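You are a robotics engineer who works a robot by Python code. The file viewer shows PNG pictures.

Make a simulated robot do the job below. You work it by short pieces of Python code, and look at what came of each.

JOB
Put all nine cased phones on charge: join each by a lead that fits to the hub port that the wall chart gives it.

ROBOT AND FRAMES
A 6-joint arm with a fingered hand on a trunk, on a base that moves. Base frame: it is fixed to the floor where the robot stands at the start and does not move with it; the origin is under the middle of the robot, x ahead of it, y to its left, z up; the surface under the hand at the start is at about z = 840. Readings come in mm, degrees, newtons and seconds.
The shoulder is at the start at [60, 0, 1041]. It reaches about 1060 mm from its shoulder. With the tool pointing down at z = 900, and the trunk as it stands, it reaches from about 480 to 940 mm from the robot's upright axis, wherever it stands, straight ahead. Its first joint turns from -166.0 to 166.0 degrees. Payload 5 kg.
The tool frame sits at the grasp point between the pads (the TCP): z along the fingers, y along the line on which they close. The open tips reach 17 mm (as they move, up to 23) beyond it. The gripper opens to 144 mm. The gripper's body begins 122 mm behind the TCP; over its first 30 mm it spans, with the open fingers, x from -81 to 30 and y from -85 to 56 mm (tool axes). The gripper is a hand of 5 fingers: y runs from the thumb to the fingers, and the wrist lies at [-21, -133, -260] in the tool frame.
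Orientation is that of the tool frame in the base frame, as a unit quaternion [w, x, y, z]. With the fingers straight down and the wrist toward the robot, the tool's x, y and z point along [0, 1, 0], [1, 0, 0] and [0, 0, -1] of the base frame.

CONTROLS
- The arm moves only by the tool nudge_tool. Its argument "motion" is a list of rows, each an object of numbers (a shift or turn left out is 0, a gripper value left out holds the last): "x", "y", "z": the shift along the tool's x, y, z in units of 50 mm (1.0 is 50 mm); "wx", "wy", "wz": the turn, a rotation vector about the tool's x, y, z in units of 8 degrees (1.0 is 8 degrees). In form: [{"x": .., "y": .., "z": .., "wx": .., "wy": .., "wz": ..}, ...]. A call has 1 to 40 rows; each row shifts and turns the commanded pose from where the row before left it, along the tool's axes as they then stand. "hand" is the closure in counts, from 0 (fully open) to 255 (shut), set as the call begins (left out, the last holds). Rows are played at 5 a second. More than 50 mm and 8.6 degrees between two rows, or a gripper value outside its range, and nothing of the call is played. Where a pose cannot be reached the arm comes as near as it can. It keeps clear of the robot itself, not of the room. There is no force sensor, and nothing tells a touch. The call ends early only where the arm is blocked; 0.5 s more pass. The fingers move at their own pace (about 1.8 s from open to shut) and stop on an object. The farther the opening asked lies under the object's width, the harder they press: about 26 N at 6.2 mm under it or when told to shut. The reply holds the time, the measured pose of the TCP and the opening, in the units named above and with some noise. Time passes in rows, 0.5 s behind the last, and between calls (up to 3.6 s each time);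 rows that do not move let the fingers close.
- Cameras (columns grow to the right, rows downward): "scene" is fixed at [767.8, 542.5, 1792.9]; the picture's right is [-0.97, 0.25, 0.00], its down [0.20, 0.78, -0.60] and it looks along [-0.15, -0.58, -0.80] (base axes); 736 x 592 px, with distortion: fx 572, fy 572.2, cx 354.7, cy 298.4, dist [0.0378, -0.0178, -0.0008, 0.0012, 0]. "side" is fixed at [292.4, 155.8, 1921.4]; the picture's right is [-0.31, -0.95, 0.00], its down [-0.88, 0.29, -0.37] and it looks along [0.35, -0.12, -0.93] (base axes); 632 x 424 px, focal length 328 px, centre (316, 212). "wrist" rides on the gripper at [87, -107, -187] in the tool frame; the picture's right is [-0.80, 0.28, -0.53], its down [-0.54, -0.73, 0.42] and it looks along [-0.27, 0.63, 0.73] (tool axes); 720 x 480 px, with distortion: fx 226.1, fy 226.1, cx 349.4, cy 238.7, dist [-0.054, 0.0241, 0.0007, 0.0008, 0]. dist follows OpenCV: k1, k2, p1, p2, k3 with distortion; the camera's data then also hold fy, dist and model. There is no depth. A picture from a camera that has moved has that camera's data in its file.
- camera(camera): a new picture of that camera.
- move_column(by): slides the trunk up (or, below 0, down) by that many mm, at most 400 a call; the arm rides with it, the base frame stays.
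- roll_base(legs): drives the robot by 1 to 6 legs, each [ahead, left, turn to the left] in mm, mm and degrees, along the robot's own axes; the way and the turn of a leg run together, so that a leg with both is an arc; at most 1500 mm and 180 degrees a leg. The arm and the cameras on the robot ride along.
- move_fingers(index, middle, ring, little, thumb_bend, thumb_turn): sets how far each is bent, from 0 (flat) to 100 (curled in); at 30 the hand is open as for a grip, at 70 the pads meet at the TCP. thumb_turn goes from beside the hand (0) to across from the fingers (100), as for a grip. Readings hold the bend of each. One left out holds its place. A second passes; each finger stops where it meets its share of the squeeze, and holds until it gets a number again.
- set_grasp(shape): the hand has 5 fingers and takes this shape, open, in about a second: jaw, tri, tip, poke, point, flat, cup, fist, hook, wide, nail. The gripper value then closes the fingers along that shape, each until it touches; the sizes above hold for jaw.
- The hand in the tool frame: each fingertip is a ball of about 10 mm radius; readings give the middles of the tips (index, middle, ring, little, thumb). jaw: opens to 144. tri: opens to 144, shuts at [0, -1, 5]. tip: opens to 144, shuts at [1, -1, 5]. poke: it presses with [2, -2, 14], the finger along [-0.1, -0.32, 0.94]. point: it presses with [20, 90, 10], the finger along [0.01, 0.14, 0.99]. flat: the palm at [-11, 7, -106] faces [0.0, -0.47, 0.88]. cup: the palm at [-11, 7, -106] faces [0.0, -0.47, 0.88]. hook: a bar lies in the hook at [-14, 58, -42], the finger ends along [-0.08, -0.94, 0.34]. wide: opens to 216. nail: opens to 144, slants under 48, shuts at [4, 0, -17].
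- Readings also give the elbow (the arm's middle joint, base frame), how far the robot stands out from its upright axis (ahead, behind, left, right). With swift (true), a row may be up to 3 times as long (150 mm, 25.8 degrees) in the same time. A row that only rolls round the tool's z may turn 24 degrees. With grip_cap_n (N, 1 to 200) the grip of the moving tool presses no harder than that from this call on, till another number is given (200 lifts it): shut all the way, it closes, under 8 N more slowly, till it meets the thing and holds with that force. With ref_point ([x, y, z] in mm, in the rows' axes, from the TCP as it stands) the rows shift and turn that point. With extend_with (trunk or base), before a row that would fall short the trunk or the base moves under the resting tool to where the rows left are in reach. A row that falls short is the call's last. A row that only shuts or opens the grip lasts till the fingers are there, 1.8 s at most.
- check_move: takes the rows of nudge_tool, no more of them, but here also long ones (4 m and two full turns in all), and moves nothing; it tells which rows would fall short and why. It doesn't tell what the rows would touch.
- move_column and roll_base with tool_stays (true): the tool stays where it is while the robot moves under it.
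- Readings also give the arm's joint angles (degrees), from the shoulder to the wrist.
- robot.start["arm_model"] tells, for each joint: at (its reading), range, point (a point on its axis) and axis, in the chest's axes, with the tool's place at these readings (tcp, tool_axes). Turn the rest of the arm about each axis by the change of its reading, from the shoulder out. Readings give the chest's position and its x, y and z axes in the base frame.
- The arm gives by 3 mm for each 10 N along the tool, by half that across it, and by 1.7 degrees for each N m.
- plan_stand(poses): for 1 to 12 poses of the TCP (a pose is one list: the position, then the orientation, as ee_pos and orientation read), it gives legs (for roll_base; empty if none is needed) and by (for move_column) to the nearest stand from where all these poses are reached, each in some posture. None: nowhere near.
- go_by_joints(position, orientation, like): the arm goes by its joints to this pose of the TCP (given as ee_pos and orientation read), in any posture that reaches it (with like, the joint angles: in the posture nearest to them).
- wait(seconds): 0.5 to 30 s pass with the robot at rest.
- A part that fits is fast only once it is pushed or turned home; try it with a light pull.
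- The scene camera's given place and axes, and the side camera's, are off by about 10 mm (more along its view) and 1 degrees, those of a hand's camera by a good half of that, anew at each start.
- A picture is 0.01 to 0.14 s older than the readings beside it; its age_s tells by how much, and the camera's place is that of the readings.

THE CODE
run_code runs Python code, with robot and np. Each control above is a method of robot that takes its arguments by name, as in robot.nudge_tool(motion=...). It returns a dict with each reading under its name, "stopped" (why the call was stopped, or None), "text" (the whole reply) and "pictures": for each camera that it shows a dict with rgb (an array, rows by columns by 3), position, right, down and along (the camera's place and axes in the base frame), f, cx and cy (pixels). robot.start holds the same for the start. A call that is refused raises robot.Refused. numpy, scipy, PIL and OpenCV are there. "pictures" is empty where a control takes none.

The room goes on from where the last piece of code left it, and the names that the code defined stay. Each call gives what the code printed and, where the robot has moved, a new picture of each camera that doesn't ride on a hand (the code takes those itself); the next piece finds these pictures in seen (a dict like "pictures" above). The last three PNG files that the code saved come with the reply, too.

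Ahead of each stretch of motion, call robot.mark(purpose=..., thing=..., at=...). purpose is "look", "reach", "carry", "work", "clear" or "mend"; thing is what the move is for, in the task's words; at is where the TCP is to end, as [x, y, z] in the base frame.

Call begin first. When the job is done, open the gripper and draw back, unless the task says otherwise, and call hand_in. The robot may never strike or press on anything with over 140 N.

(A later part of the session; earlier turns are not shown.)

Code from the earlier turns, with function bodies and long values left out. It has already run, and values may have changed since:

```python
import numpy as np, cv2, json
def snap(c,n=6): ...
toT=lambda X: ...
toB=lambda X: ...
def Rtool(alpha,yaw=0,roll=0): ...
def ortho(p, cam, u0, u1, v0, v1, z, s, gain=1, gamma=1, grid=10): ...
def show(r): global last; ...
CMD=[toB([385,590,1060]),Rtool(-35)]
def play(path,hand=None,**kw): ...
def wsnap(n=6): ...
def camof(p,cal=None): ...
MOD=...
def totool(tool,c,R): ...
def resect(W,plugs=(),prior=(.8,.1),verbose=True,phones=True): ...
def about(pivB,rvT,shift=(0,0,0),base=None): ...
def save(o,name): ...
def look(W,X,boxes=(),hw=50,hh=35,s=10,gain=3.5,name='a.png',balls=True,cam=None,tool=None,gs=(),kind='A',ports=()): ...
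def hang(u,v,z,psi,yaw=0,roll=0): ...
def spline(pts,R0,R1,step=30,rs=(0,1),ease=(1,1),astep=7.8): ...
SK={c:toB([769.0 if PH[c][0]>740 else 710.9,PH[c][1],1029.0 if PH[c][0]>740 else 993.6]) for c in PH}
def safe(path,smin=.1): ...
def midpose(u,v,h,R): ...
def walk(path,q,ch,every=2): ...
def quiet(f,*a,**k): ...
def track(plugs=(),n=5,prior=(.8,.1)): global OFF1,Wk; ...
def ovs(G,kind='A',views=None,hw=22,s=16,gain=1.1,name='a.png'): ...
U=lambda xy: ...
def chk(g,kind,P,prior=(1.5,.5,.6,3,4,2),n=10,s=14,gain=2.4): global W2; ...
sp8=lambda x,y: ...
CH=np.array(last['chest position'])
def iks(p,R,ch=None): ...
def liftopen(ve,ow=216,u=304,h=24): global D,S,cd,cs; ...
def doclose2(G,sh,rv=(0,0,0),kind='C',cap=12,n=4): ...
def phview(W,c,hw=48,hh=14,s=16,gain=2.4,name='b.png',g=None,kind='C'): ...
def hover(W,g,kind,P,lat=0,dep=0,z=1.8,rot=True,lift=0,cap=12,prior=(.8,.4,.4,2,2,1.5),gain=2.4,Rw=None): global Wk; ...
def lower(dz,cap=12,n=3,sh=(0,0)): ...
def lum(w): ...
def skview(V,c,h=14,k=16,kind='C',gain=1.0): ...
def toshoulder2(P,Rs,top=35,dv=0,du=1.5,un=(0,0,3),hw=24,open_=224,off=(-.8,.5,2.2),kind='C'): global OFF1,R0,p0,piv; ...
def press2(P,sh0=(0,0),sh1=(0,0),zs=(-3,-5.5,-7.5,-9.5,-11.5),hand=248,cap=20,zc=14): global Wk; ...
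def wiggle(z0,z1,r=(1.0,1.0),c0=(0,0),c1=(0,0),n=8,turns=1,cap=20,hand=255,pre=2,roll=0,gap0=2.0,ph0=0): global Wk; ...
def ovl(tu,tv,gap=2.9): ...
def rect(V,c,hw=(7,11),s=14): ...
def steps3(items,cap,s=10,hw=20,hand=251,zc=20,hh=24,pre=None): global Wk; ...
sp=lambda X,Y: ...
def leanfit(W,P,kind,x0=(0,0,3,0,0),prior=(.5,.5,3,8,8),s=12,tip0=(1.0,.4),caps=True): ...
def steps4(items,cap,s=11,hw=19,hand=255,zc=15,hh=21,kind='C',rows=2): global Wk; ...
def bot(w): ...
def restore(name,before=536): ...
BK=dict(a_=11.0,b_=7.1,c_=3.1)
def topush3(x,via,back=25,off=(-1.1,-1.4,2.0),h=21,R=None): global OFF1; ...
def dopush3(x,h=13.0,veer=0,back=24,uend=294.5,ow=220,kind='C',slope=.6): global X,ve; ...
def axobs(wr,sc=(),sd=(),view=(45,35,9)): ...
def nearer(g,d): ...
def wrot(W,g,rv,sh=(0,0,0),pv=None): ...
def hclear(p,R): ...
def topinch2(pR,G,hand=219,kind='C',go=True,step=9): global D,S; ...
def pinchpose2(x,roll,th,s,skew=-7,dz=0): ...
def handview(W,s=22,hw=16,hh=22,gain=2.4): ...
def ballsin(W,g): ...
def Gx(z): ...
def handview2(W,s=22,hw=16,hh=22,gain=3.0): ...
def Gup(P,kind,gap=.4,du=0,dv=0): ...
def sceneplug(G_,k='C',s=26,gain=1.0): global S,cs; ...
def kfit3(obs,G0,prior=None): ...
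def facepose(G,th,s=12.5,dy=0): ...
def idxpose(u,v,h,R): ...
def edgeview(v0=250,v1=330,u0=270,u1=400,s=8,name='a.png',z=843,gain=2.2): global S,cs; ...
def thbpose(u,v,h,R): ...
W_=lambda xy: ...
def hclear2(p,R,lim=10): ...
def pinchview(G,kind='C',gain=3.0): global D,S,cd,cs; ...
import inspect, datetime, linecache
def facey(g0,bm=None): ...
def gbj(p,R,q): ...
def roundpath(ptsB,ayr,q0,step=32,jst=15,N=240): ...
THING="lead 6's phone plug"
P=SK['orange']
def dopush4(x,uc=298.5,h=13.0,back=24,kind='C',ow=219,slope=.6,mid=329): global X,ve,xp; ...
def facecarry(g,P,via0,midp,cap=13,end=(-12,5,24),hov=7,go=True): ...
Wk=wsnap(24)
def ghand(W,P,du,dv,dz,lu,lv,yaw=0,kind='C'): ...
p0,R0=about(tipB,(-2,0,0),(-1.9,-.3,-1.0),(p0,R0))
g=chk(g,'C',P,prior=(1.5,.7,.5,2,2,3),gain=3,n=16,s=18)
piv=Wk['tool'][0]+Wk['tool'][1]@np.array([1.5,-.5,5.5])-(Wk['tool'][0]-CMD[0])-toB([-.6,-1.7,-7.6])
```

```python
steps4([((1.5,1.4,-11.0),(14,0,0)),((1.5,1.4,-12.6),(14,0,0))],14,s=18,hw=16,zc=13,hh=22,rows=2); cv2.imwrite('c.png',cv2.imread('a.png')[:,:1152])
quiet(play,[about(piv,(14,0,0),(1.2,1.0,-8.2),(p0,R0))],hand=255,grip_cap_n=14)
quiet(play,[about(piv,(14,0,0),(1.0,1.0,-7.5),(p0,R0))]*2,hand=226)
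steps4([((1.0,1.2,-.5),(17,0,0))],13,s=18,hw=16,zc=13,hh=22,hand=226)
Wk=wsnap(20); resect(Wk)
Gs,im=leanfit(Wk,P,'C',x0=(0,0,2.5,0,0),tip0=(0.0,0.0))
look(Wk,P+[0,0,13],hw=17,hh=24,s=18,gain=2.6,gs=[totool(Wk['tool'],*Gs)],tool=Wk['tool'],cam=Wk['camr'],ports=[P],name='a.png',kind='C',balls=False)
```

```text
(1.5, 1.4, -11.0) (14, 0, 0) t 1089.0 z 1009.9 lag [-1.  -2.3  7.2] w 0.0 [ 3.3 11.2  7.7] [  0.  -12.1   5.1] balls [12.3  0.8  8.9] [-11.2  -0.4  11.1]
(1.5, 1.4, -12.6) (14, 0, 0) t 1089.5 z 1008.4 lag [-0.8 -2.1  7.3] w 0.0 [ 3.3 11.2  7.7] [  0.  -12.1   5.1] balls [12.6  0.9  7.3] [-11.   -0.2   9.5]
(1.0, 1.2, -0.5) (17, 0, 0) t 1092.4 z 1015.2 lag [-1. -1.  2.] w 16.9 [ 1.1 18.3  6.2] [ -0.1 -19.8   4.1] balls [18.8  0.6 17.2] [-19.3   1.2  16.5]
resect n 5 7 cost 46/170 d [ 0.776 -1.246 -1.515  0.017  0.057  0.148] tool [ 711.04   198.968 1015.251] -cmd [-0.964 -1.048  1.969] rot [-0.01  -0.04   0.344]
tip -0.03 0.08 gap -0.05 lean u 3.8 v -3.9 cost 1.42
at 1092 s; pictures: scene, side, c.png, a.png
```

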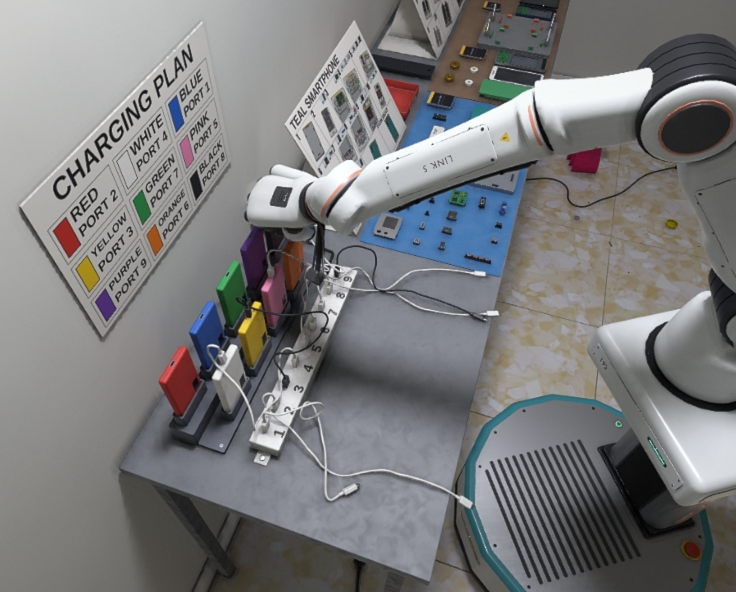

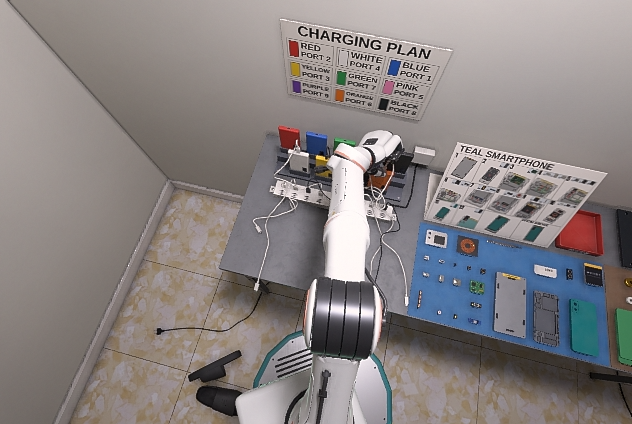

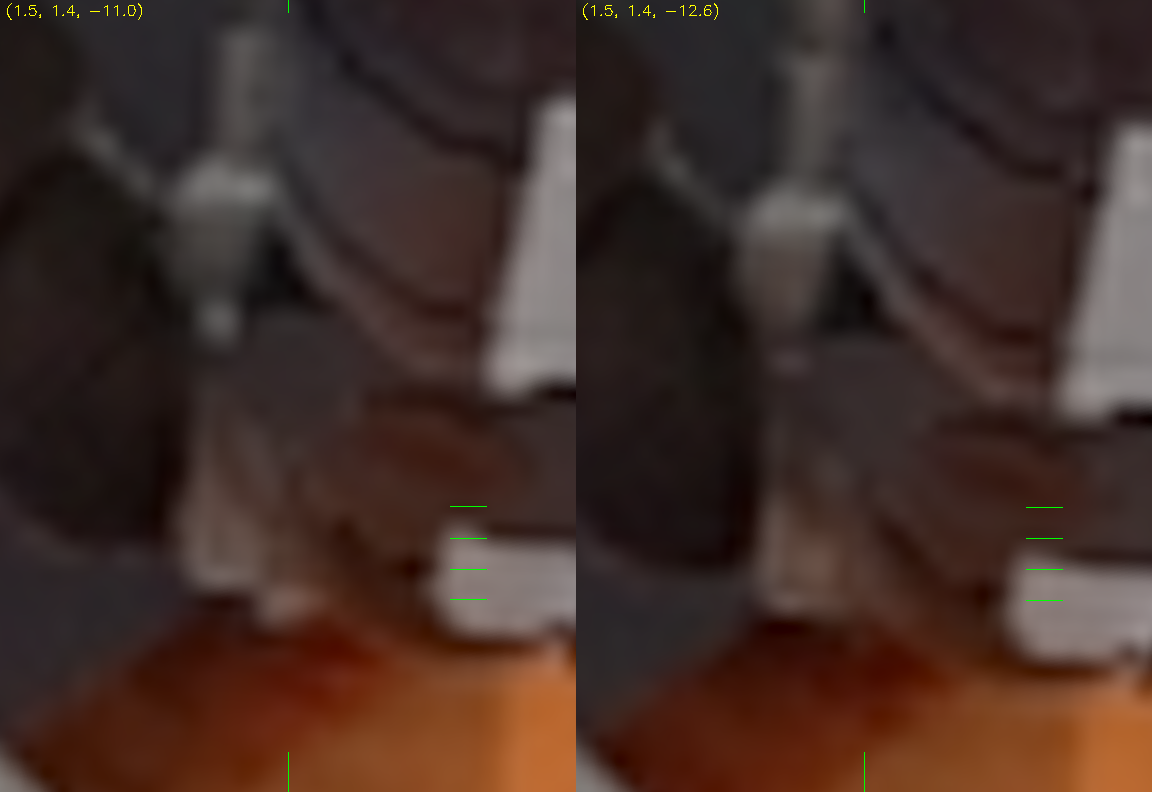

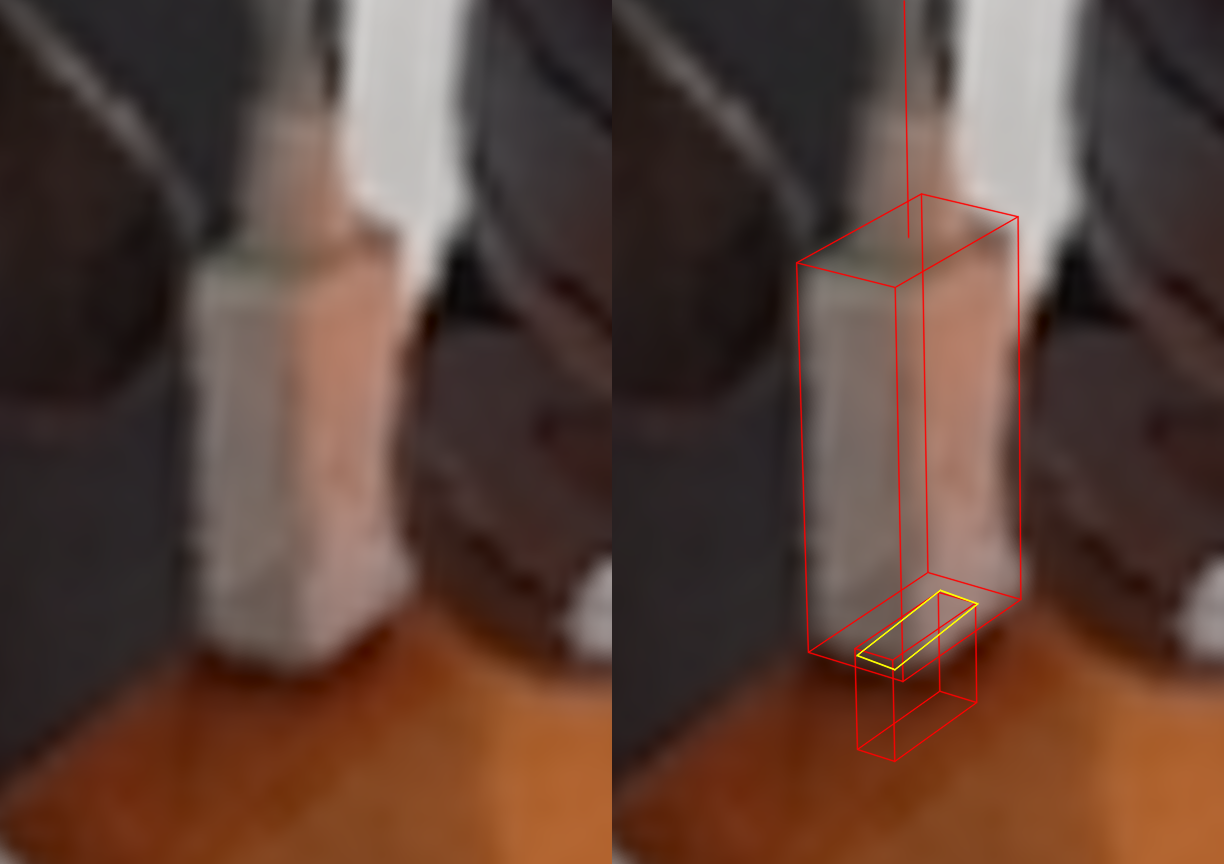

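```python
robot.mark(purpose='work',thing=THING,at=list(CMD[0]+[0,0,-8]))
rv=(17,0,0)
steps4([((1.0,.9,-1.2),rv)],12,s=16,hw=17,zc=14,hh=24,rows=4); ims=[cv2.imread('a.png')[:,:544]]
for sh,cap in [((.8,.7,-6.0),14),((.6,.3,-9.2),15)]:
    steps4([(sh,rv)],cap,s=16,hw=17,zc=14,hh=24); ims.append(cv2.imread('a.png')[:,:544])
cv2.imwrite('a.png',np.hstack(ims))
```

```text
(1.0, 0.9, -1.2) (17, 0, 0) t 1094.4 z 1014.6 lag [-0.3 -0.8  2. ] w 4.7 [ 1.8 10.4  6.6] [ -0.3 -14.    3.1] balls [11.6  1.1 15.2] [-13.    1.4  17.3]
(0.8, 0.7, -6.0) (17, 0, 0) t 1095.1 z 1013.8 lag [ 0. -0.  6.] w 3.4 [ 1.8 10.4  6.6] [  0.  -13.6   2.7] balls [11.8  1.7 14.4] [-12.4   2.4  16.7]
(0.6, 0.3, -9.2) (17, 0, 0) t 1095.6 z 1013.2 lag [0.7 0.4 8.6] w 2.8 [ 1.8 10.4  6.6] [ -1.1 -13.3   3.9] balls [12.3  1.7 13.8] [-11.6   0.9  15.5]
at 1096 s; pictures: scene, side, a.png
```

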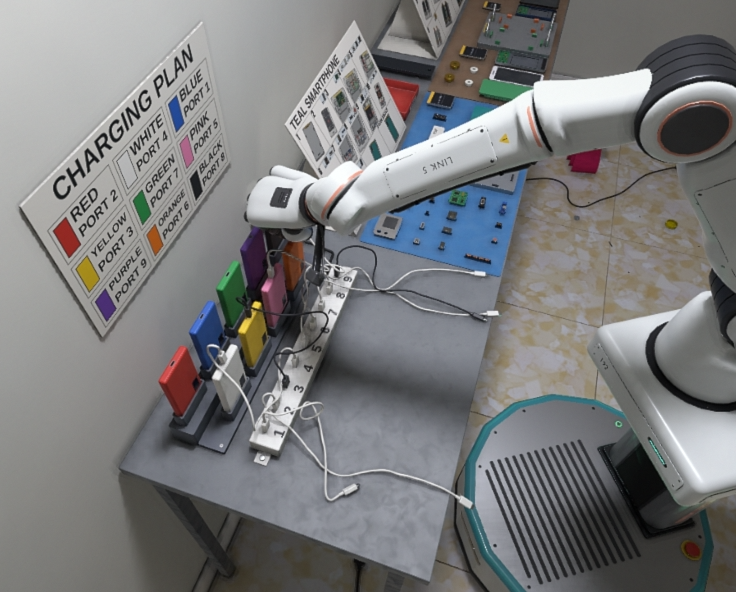

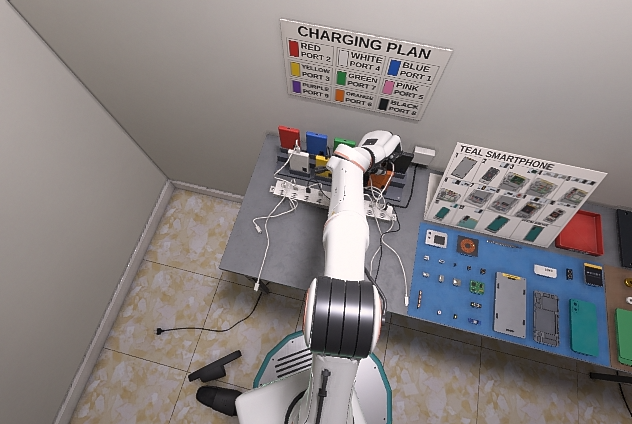

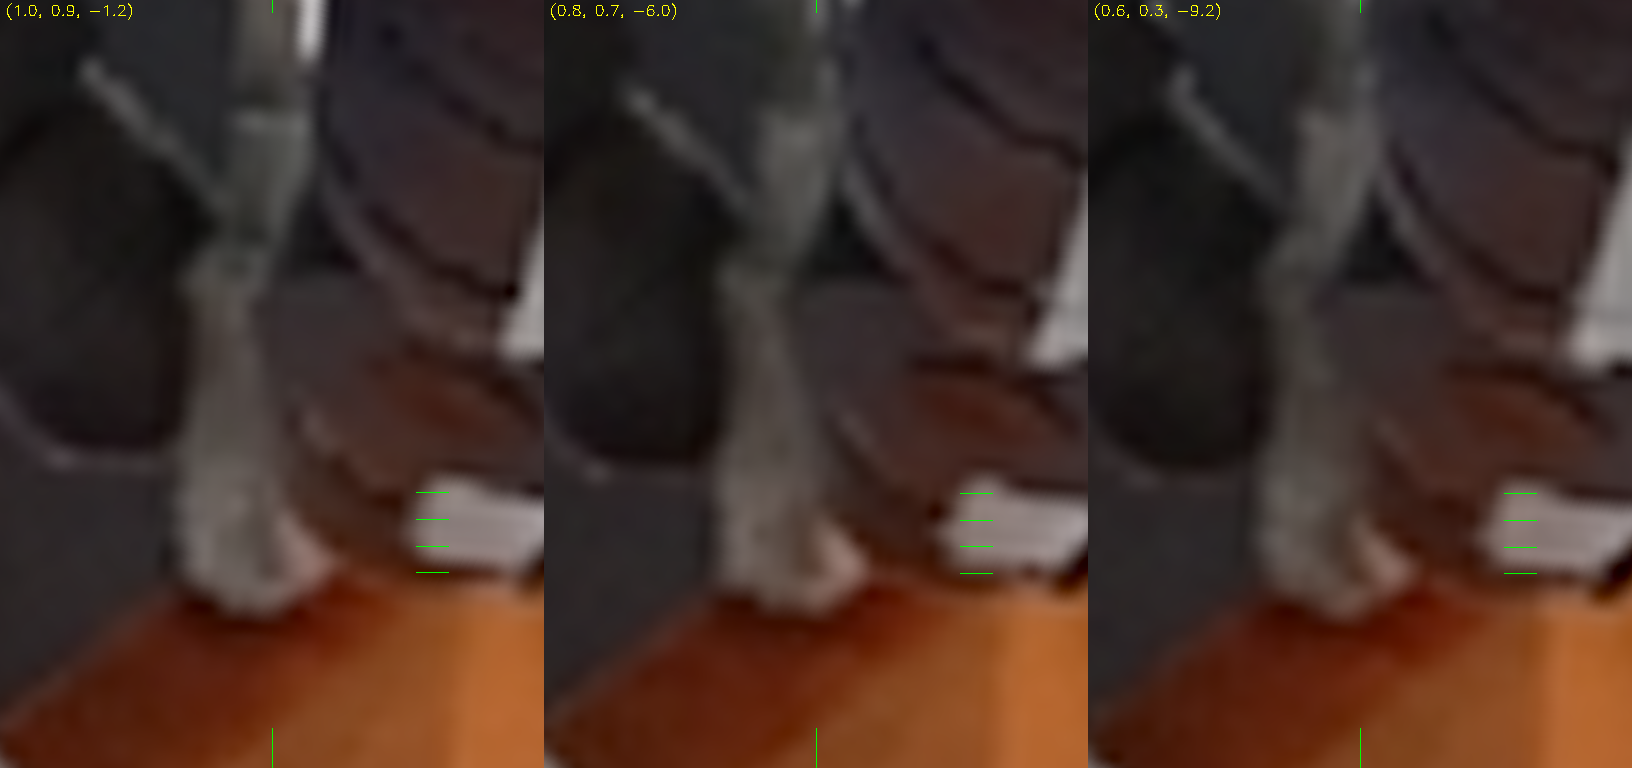

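```python
steps4([((.6,.6,-11.4),rv)],16,s=16,hw=17,zc=14,hh=24); i1=cv2.imread('a.png')[:,:544]
robot.mark(purpose='clear',thing=THING,at=list(CMD[0]+[0,0,12]))
quiet(play,[about(piv,rv,(.8,.8,-4.5),(p0,R0))],hand=224,grip_cap_n=13)
steps4([((1.0,2,1.5),rv)],13,s=16,hw=17,zc=14,hh=24,hand=223); cv2.imwrite('c.png',np.hstack([i1,cv2.imread('a.png')[:,:544]]))
Wk=wsnap(20); resect(Wk)
Gs,im=leanfit(Wk,P,'C',x0=(0,0,.5,0,0),tip0=(0.0,0.0),prior=(.3,.3,3,2,2))
S=snap('scene',14); cs=camof(S); D=snap('side',14); cd=camof(D)
save(np.hstack([ortho(S,cs,260,700,420,660,844,3.4,gain=1.0,grid=20),ortho(S,cs,260,700,0,240,844,3.4,gain=1.0,grid=20)]),'a.png')
save(np.hstack([ortho(D,cd,260,700,420,660,844,2.5,gain=1.0,grid=20),ortho(D,cd,260,700,0,240,844,2.5,gain=1.0,grid=20)]),'b.png')
```

```text
(0.6, 0.6, -11.4) (17, 0, 0) t 1096.3 z 1012.1 lag [0.4 0.5 9.7] w 3.7 [ 1.8 10.4  6.6] [ -1.1 -12.7   3.5] balls [12.   2.1 12.8] [-11.4   1.5  14.9]
(1.0, 2, 1.5) (17, 0, 0) t 1098.0 z 1016.9 lag [-0.4 -0.7  1.6] w 19.4 [ 1.  18.7  4.8] [ -0.2 -20.5   4. ] balls [19.7  2.3 20.1] [-19.5   2.3  18.2]
resect n 5 7 cost 42/181 d [ 0.048 -1.355 -1.29   0.029  0.06   0.09 ] tool [ 711.65   200.095 1016.873] -cmd [-0.355 -0.721  1.59 ] rot [-0.043  0.039  0.31 ]
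tip -0.01 -0.02 gap 0.00 lean u 0.5 v 0.1 cost 1.27
at 1098 s; pictures: scene, side, c.png, a.png, b.png
```

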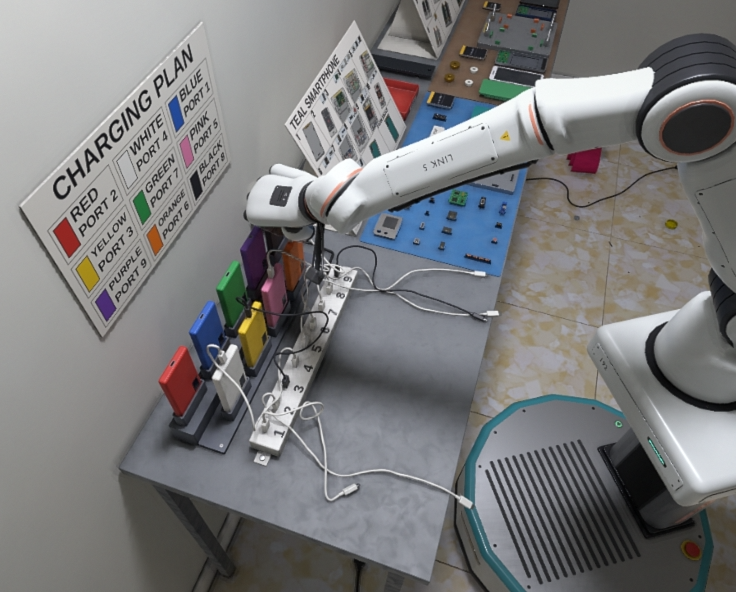

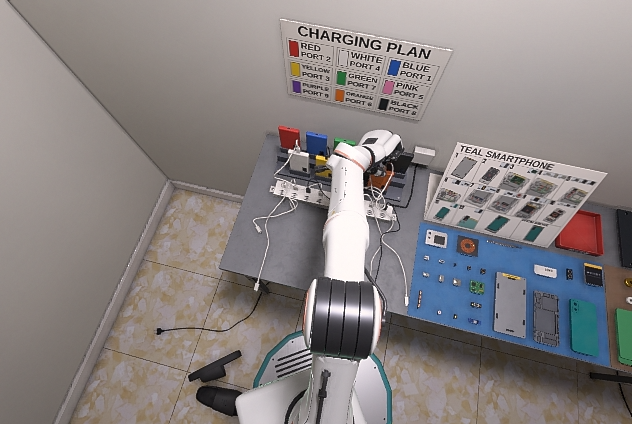

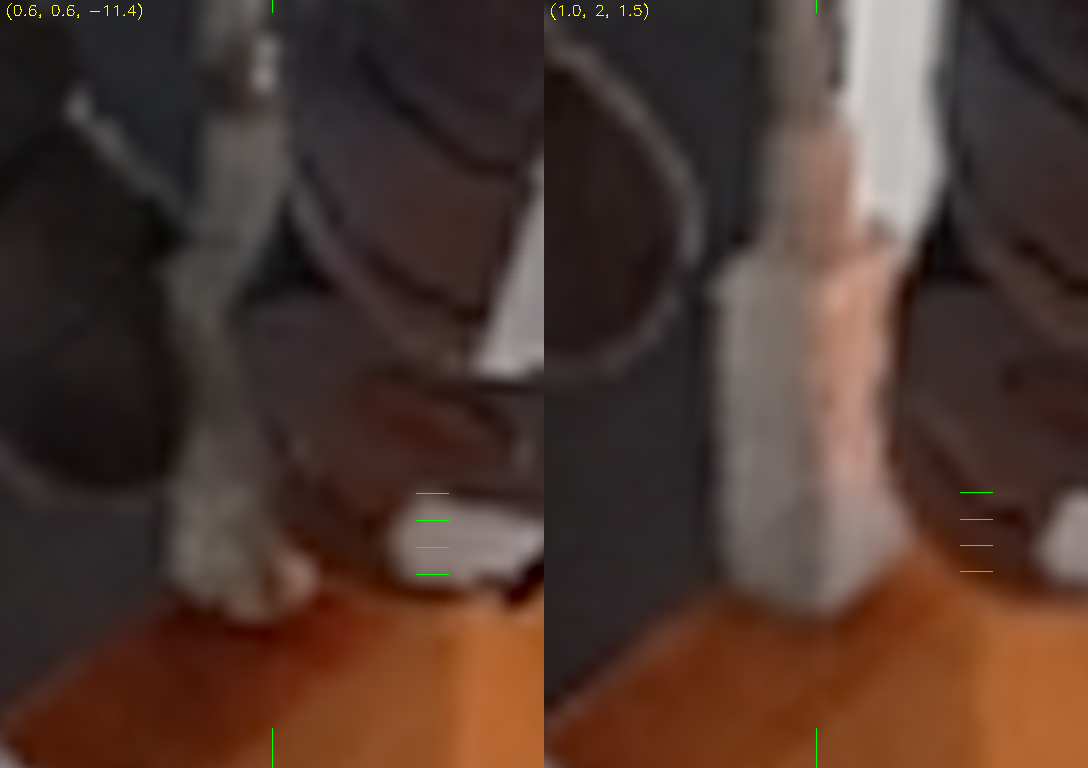

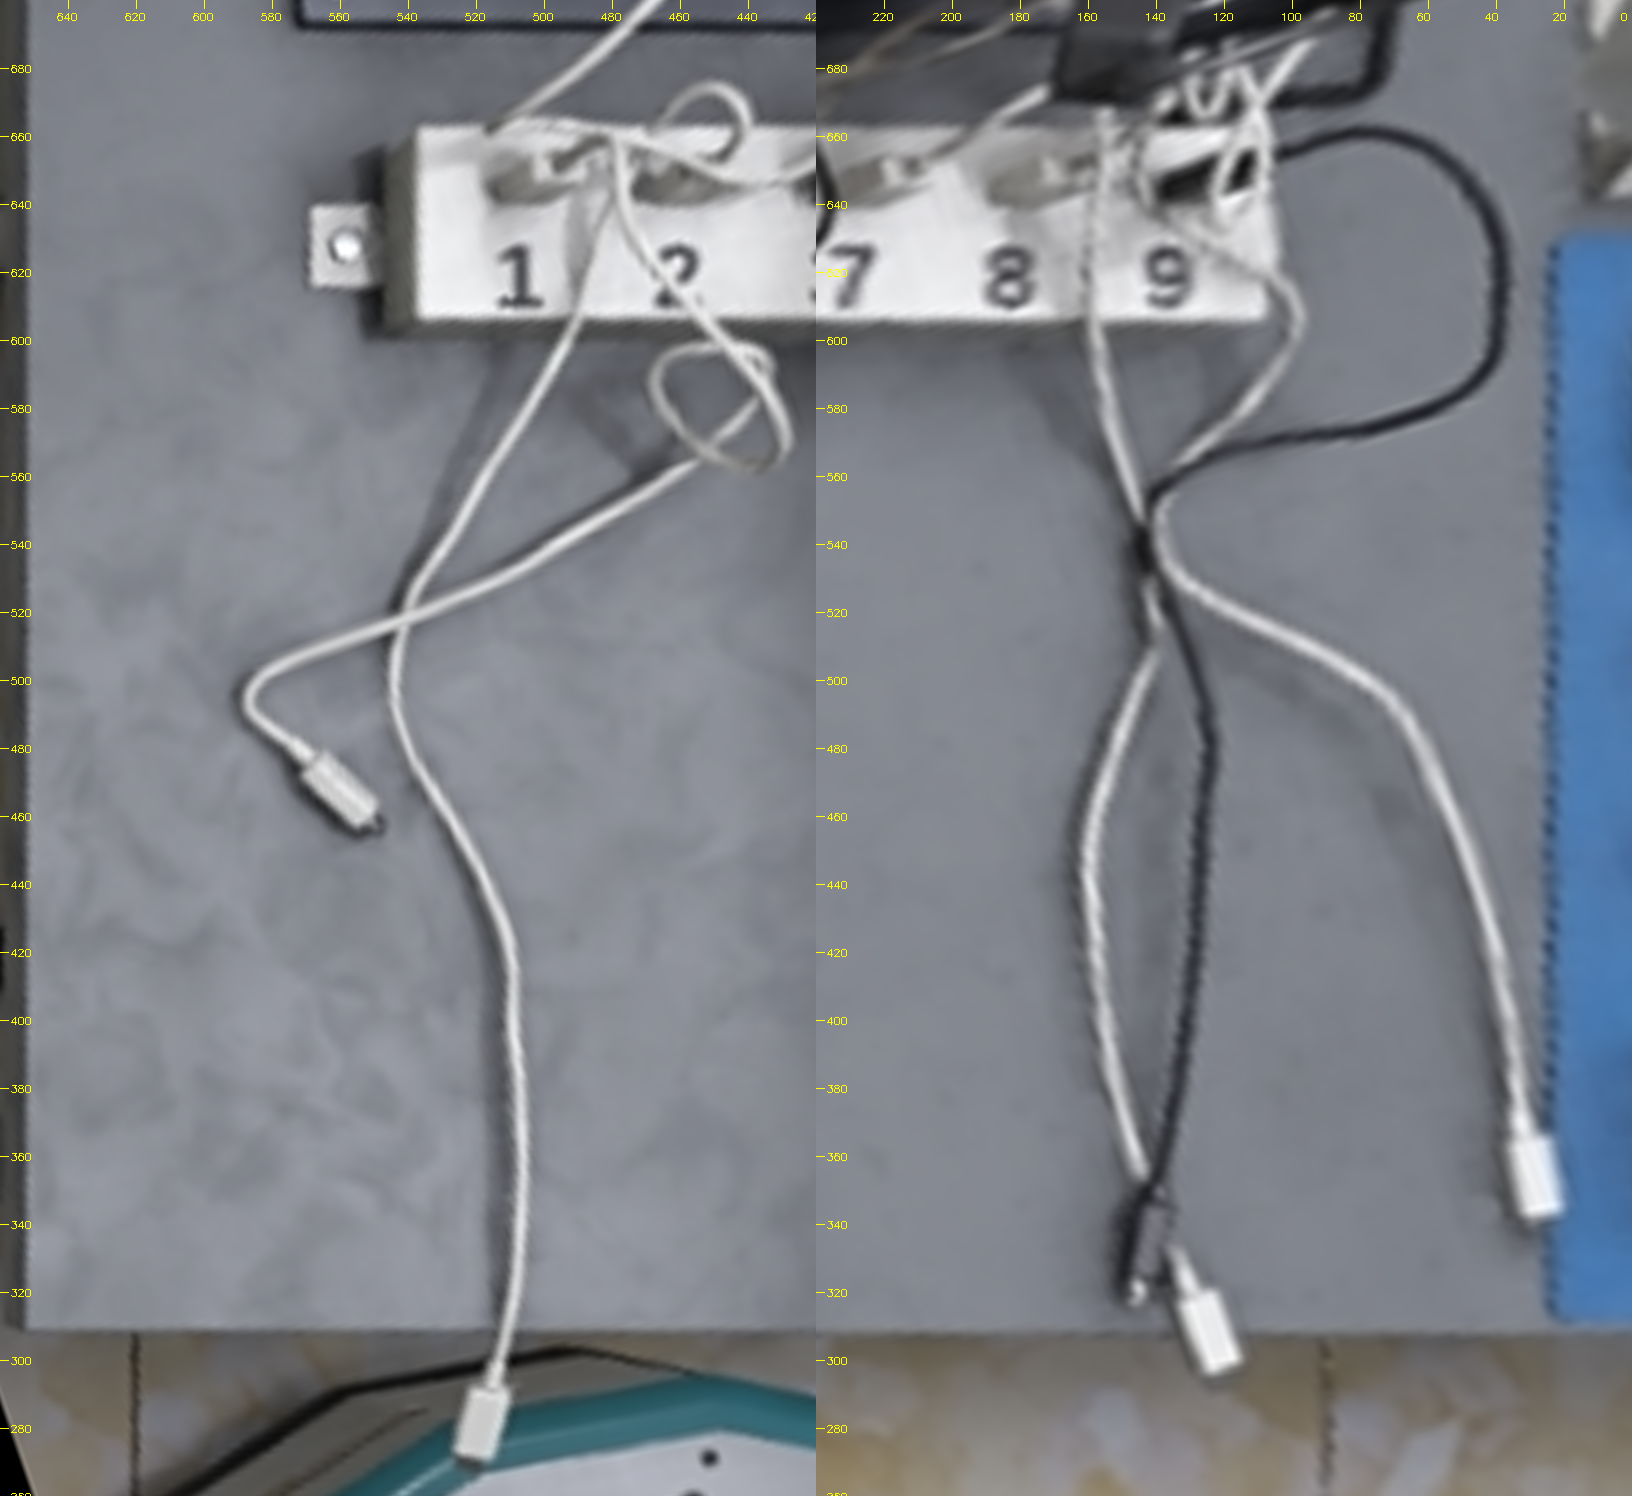

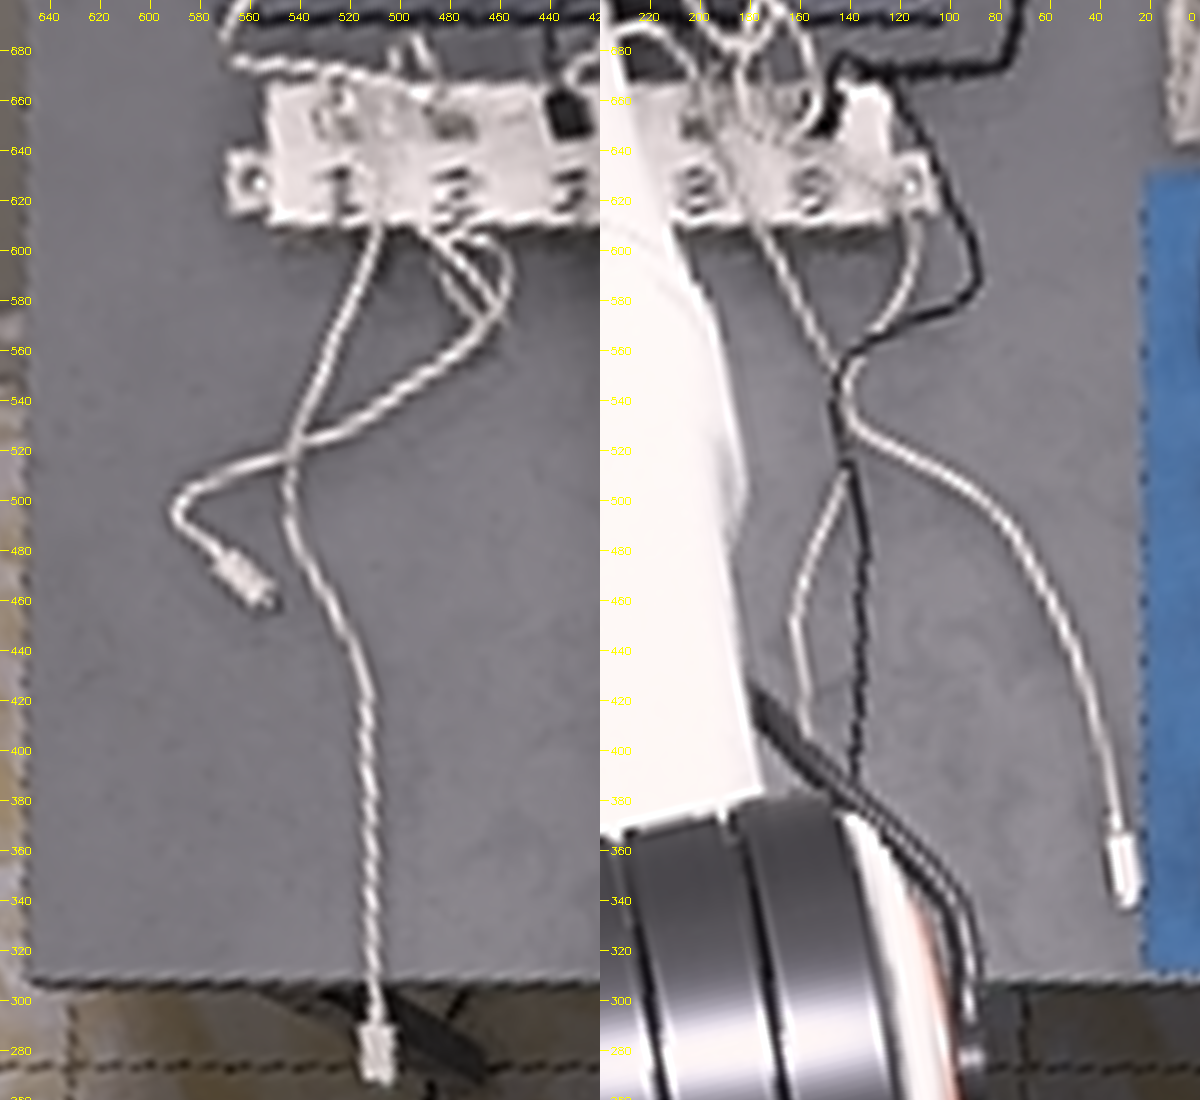

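```python
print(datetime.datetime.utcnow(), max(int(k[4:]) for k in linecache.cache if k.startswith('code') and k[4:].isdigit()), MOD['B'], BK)
def facereturn(e,via,midp,hand=251,thing=None,up=95,dv=40):
    c0=CMD[0].copy(); R_=CMD[1].copy()
    pre=spline([c0,c0+toB([0,.35*dv,10]),c0+toB([-2,.8*dv,.47*up]),c0+toB([-14,dv,up])],R_,R_,step=22,ease=(1,0))
    q1=walk(pre,last['joint angles'],CH,0); best=None
    for mid in [(40,-50,22),(38,-50,26),(35,-50,19),(42,-50,28),(35,-45,28),(45,-55,30),(30,-50,24)]:
        r_=roundpath([pre[-1][0],toB(midp),toB(via)],[R_,Rtool(*mid),Rtool(0,-12,2)],q1,N=120); print(mid,len(r_[0]),round(r_[1],3),r_[2],r_[3])
        if r_[1]>.105 and -160<r_[4][4]<0 and r_[3][3]<158 and r_[2][5]>-168: best=r_; break
    pth=best[0]; post=spline([pth[-1][0],e[0]+toB([10,0,26]),e[0]],pth[-1][1],e[1],step=34,ease=(0,1))
    walk(pre+pth+post,last['joint angles'],CH,0); safe(pre+pth+post,smin=.09)
    robot.mark(purpose='clear',thing=THING,at=list(pre[-1][0])); play(pre,hand=222)
    robot.mark(purpose='reach',thing=thing,at=list(e[0])); play(pth+post+[post[-1]],hand=hand,grip_cap_n=8)
    track(n=10)
OFF1=np.array([-.6,-2.0,2.3])
e=midpose(364,141,24,Rtool(-8,-12,-4))
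facereturn(e,(420,170,960),(560,200,1125),thing="lead 7's phone plug")
THING="lead 7's phone plug"; P=SK['purple']
ft=np.array(Wk['read']['fingertips']); print('balls',toT(Wk['tool'][0]+Wk['tool'][1]@ft[0]),toT(Wk['tool'][0]+Wk['tool'][1]@ft[4]))
save(np.hstack([ortho(Wk,Wk['camr'],285,385,100,190,847,9,gain=2.4),ortho(S,cs,285,385,100,190,847,9,gain=1.1)]),'a.png')
```

```text
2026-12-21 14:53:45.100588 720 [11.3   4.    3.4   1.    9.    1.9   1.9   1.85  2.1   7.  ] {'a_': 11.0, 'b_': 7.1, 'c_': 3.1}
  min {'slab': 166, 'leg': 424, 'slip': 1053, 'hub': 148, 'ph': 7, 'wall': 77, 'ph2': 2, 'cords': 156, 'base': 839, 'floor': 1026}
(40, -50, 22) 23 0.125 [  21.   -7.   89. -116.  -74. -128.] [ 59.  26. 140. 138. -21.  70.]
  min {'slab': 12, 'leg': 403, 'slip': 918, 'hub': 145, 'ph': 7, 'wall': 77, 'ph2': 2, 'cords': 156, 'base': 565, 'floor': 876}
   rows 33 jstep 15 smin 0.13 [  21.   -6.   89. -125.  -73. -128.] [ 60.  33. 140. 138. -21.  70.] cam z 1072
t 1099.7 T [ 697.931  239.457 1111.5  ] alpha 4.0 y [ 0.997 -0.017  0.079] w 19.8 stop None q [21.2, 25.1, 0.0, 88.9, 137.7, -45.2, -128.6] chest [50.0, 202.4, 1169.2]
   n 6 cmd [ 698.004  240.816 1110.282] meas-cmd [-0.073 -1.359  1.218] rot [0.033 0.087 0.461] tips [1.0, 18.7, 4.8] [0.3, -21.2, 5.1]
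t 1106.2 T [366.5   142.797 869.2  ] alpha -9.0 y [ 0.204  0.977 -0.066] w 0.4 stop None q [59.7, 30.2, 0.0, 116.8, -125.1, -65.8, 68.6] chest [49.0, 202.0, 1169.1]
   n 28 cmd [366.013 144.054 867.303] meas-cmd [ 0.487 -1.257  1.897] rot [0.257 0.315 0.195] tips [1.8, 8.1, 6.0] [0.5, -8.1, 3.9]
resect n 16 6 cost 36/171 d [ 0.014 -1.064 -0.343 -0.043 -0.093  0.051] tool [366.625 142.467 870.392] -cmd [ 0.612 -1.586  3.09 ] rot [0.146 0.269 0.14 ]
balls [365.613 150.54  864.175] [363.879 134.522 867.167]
at 1106 s; pictures: scene, side, a.png
```

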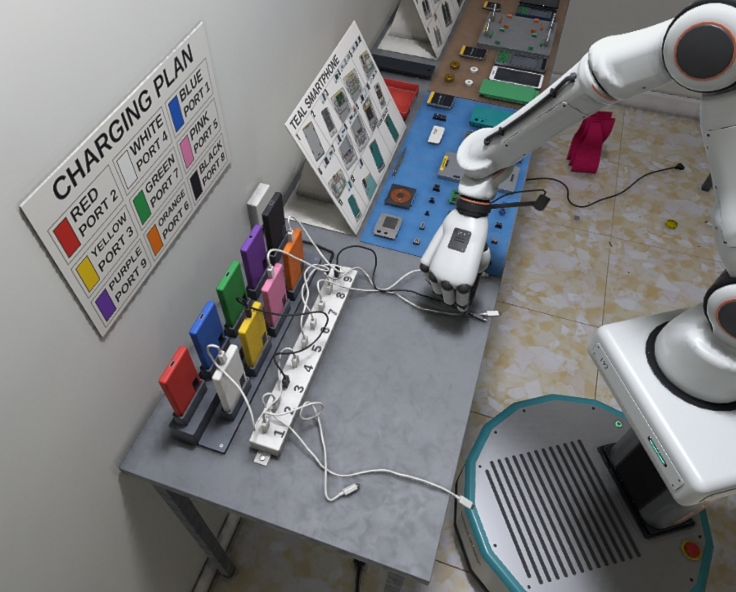

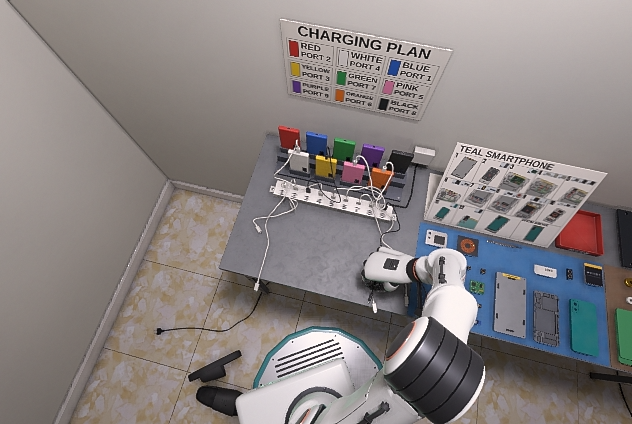

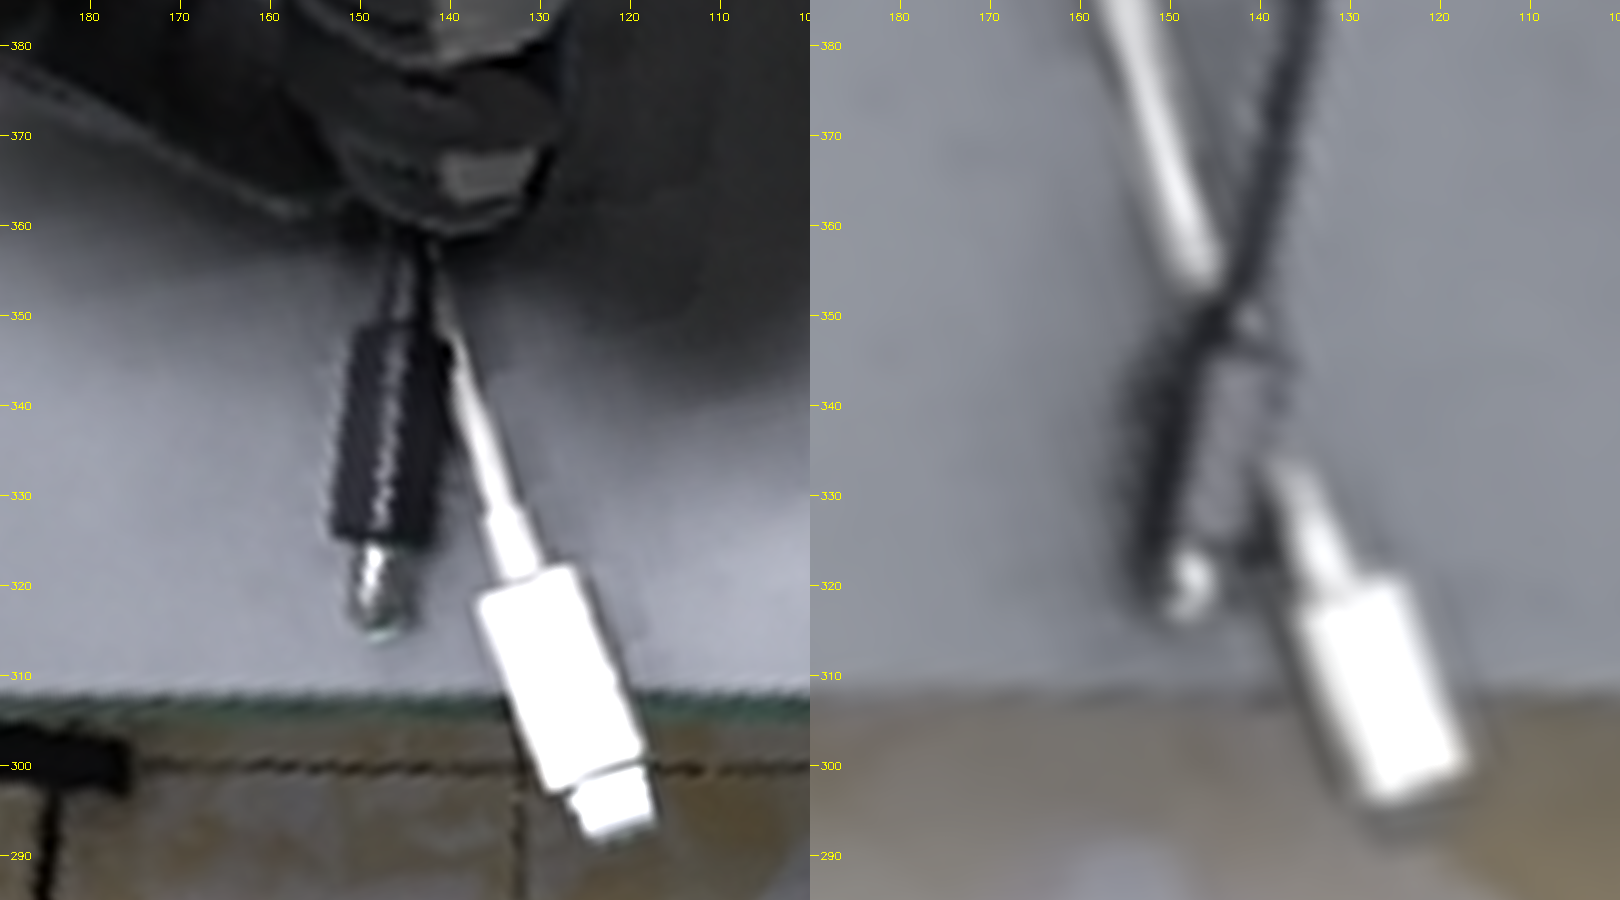

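```python
OFF1=np.array([0,-1.8,2.7])
pts=[(361,143.5,17,-12),(360,143.7,14.6,-12),(353,145,14.4,-15),(345,149,14,-19),(336,154.5,13.5,-22),(327,160.5,13,-22),(318,166,13,-20),(311,169.5,13,-17),(306,171.5,12.7,-14),(301.5,172.5,12,-12),(297.5,173,10.8,-10),(294.5,173.3,9.4,-10)]
path=[midpose(u,v,h,Rtool(-8,ya,-4)) for u,v,h,ya in pts]
robot.mark(purpose='work',thing=THING,at=list(path[-1][0]))
play(safe(path[:7]),hand=251,grip_cap_n=8); track(n=8)
save(ortho(Wk,Wk['camr'],270,350,110,200,846,8,gain=2.6),'c.png')
play(safe(path[7:]),hand=251,grip_cap_n=8)
ve=174; liftopen(ve,ow=223)
X=toB([290,ve,835]); G=hang(289,ve,837,15,-5,0); ovs(G,'B')
look(Wk,X,hw=45,hh=35,s=9,gain=2.6,gs=[totool(Wk['tool'],*G)],tool=Wk['tool'],cam=Wk['camr'],name='b.png',kind='B')
```

```text
rows 7 jstep 3 smin 0.38 [  59.   25.  118. -125.  -64.   63.] [  62.   31.  129. -120.  -56.   67.] cam z 1060
t 1108.0 T [319.254 167.978 858.   ] alpha -8.5 y [ 0.338  0.939 -0.068] w 0.4 stop None q [61.1, 24.7, 0.0, 129.3, -120.5, -56.3, 62.5] chest [48.8, 202.4, 1169.1]
   n 7 cmd [319.546 168.647 855.903] meas-cmd [-0.292 -0.669  2.097] rot [-0.047 -0.348  0.199] tips [1.8, 7.5, 5.4] [0.5, -8.1, 3.9]
resect n 15 7 cost 48/187 d [ 1.921 -0.68  -1.282 -0.126 -0.082  0.024] tool [319.664 166.923 859.44 ] -cmd [ 0.118 -1.723  3.537] rot [-0.123 -0.053  0.154]
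   rows 5 jstep 1 smin 0.39 [  59.   25.  129. -125.  -58.   59.] [  60.   25.  130. -121.  -57.   62.] cam z 1057
t 1109.7 T [296.37  173.901 854.1  ] alpha -8.7 y [ 0.172  0.983 -0.066] w 0.4 stop None q [59.8, 25.1, 0.0, 130.0, -124.7, -58.8, 58.9] chest [48.8, 202.3, 1169.1]
   n 5 cmd [295.875 176.202 852.303] meas-cmd [ 0.495 -2.301  1.797] rot [0.211 0.09  0.06 ] tips [1.8, 7.5, 5.4] [0.5, -8.1, 3.9]
   rows 4 jstep 9 smin 0.41 [  57.   25.  119. -128.  -75.   61.] [  59.   32.  129. -125.  -60.   70.] cam z 1062
t 1111.0 T [306.51 174.98 868.5 ] alpha -16.0 y [-0.005  1.    -0.002] w 18.6 stop None q [56.9, 31.6, 0.0, 118.7, -128.4, -74.8, 69.7] chest [49.0, 202.1, 1169.1]
   n 4 cmd [305.685 176.723 865.939] meas-cmd [ 0.824 -1.744  2.561] rot [-0.132  0.019  0.285] tips [0.8, 18.6, 4.7] [-0.4, -21.1, 5.0]
resect n 15 3 cost 11/72 d [-0.113 -0.351  0.304  0.031  0.006 -0.002] tool [304.943 174.199 867.497] -cmd [-0.742 -2.525  1.558] rot [-0.165 -0.024  0.218]
at 1111 s; pictures: scene, side, c.png, a.png, b.png
```

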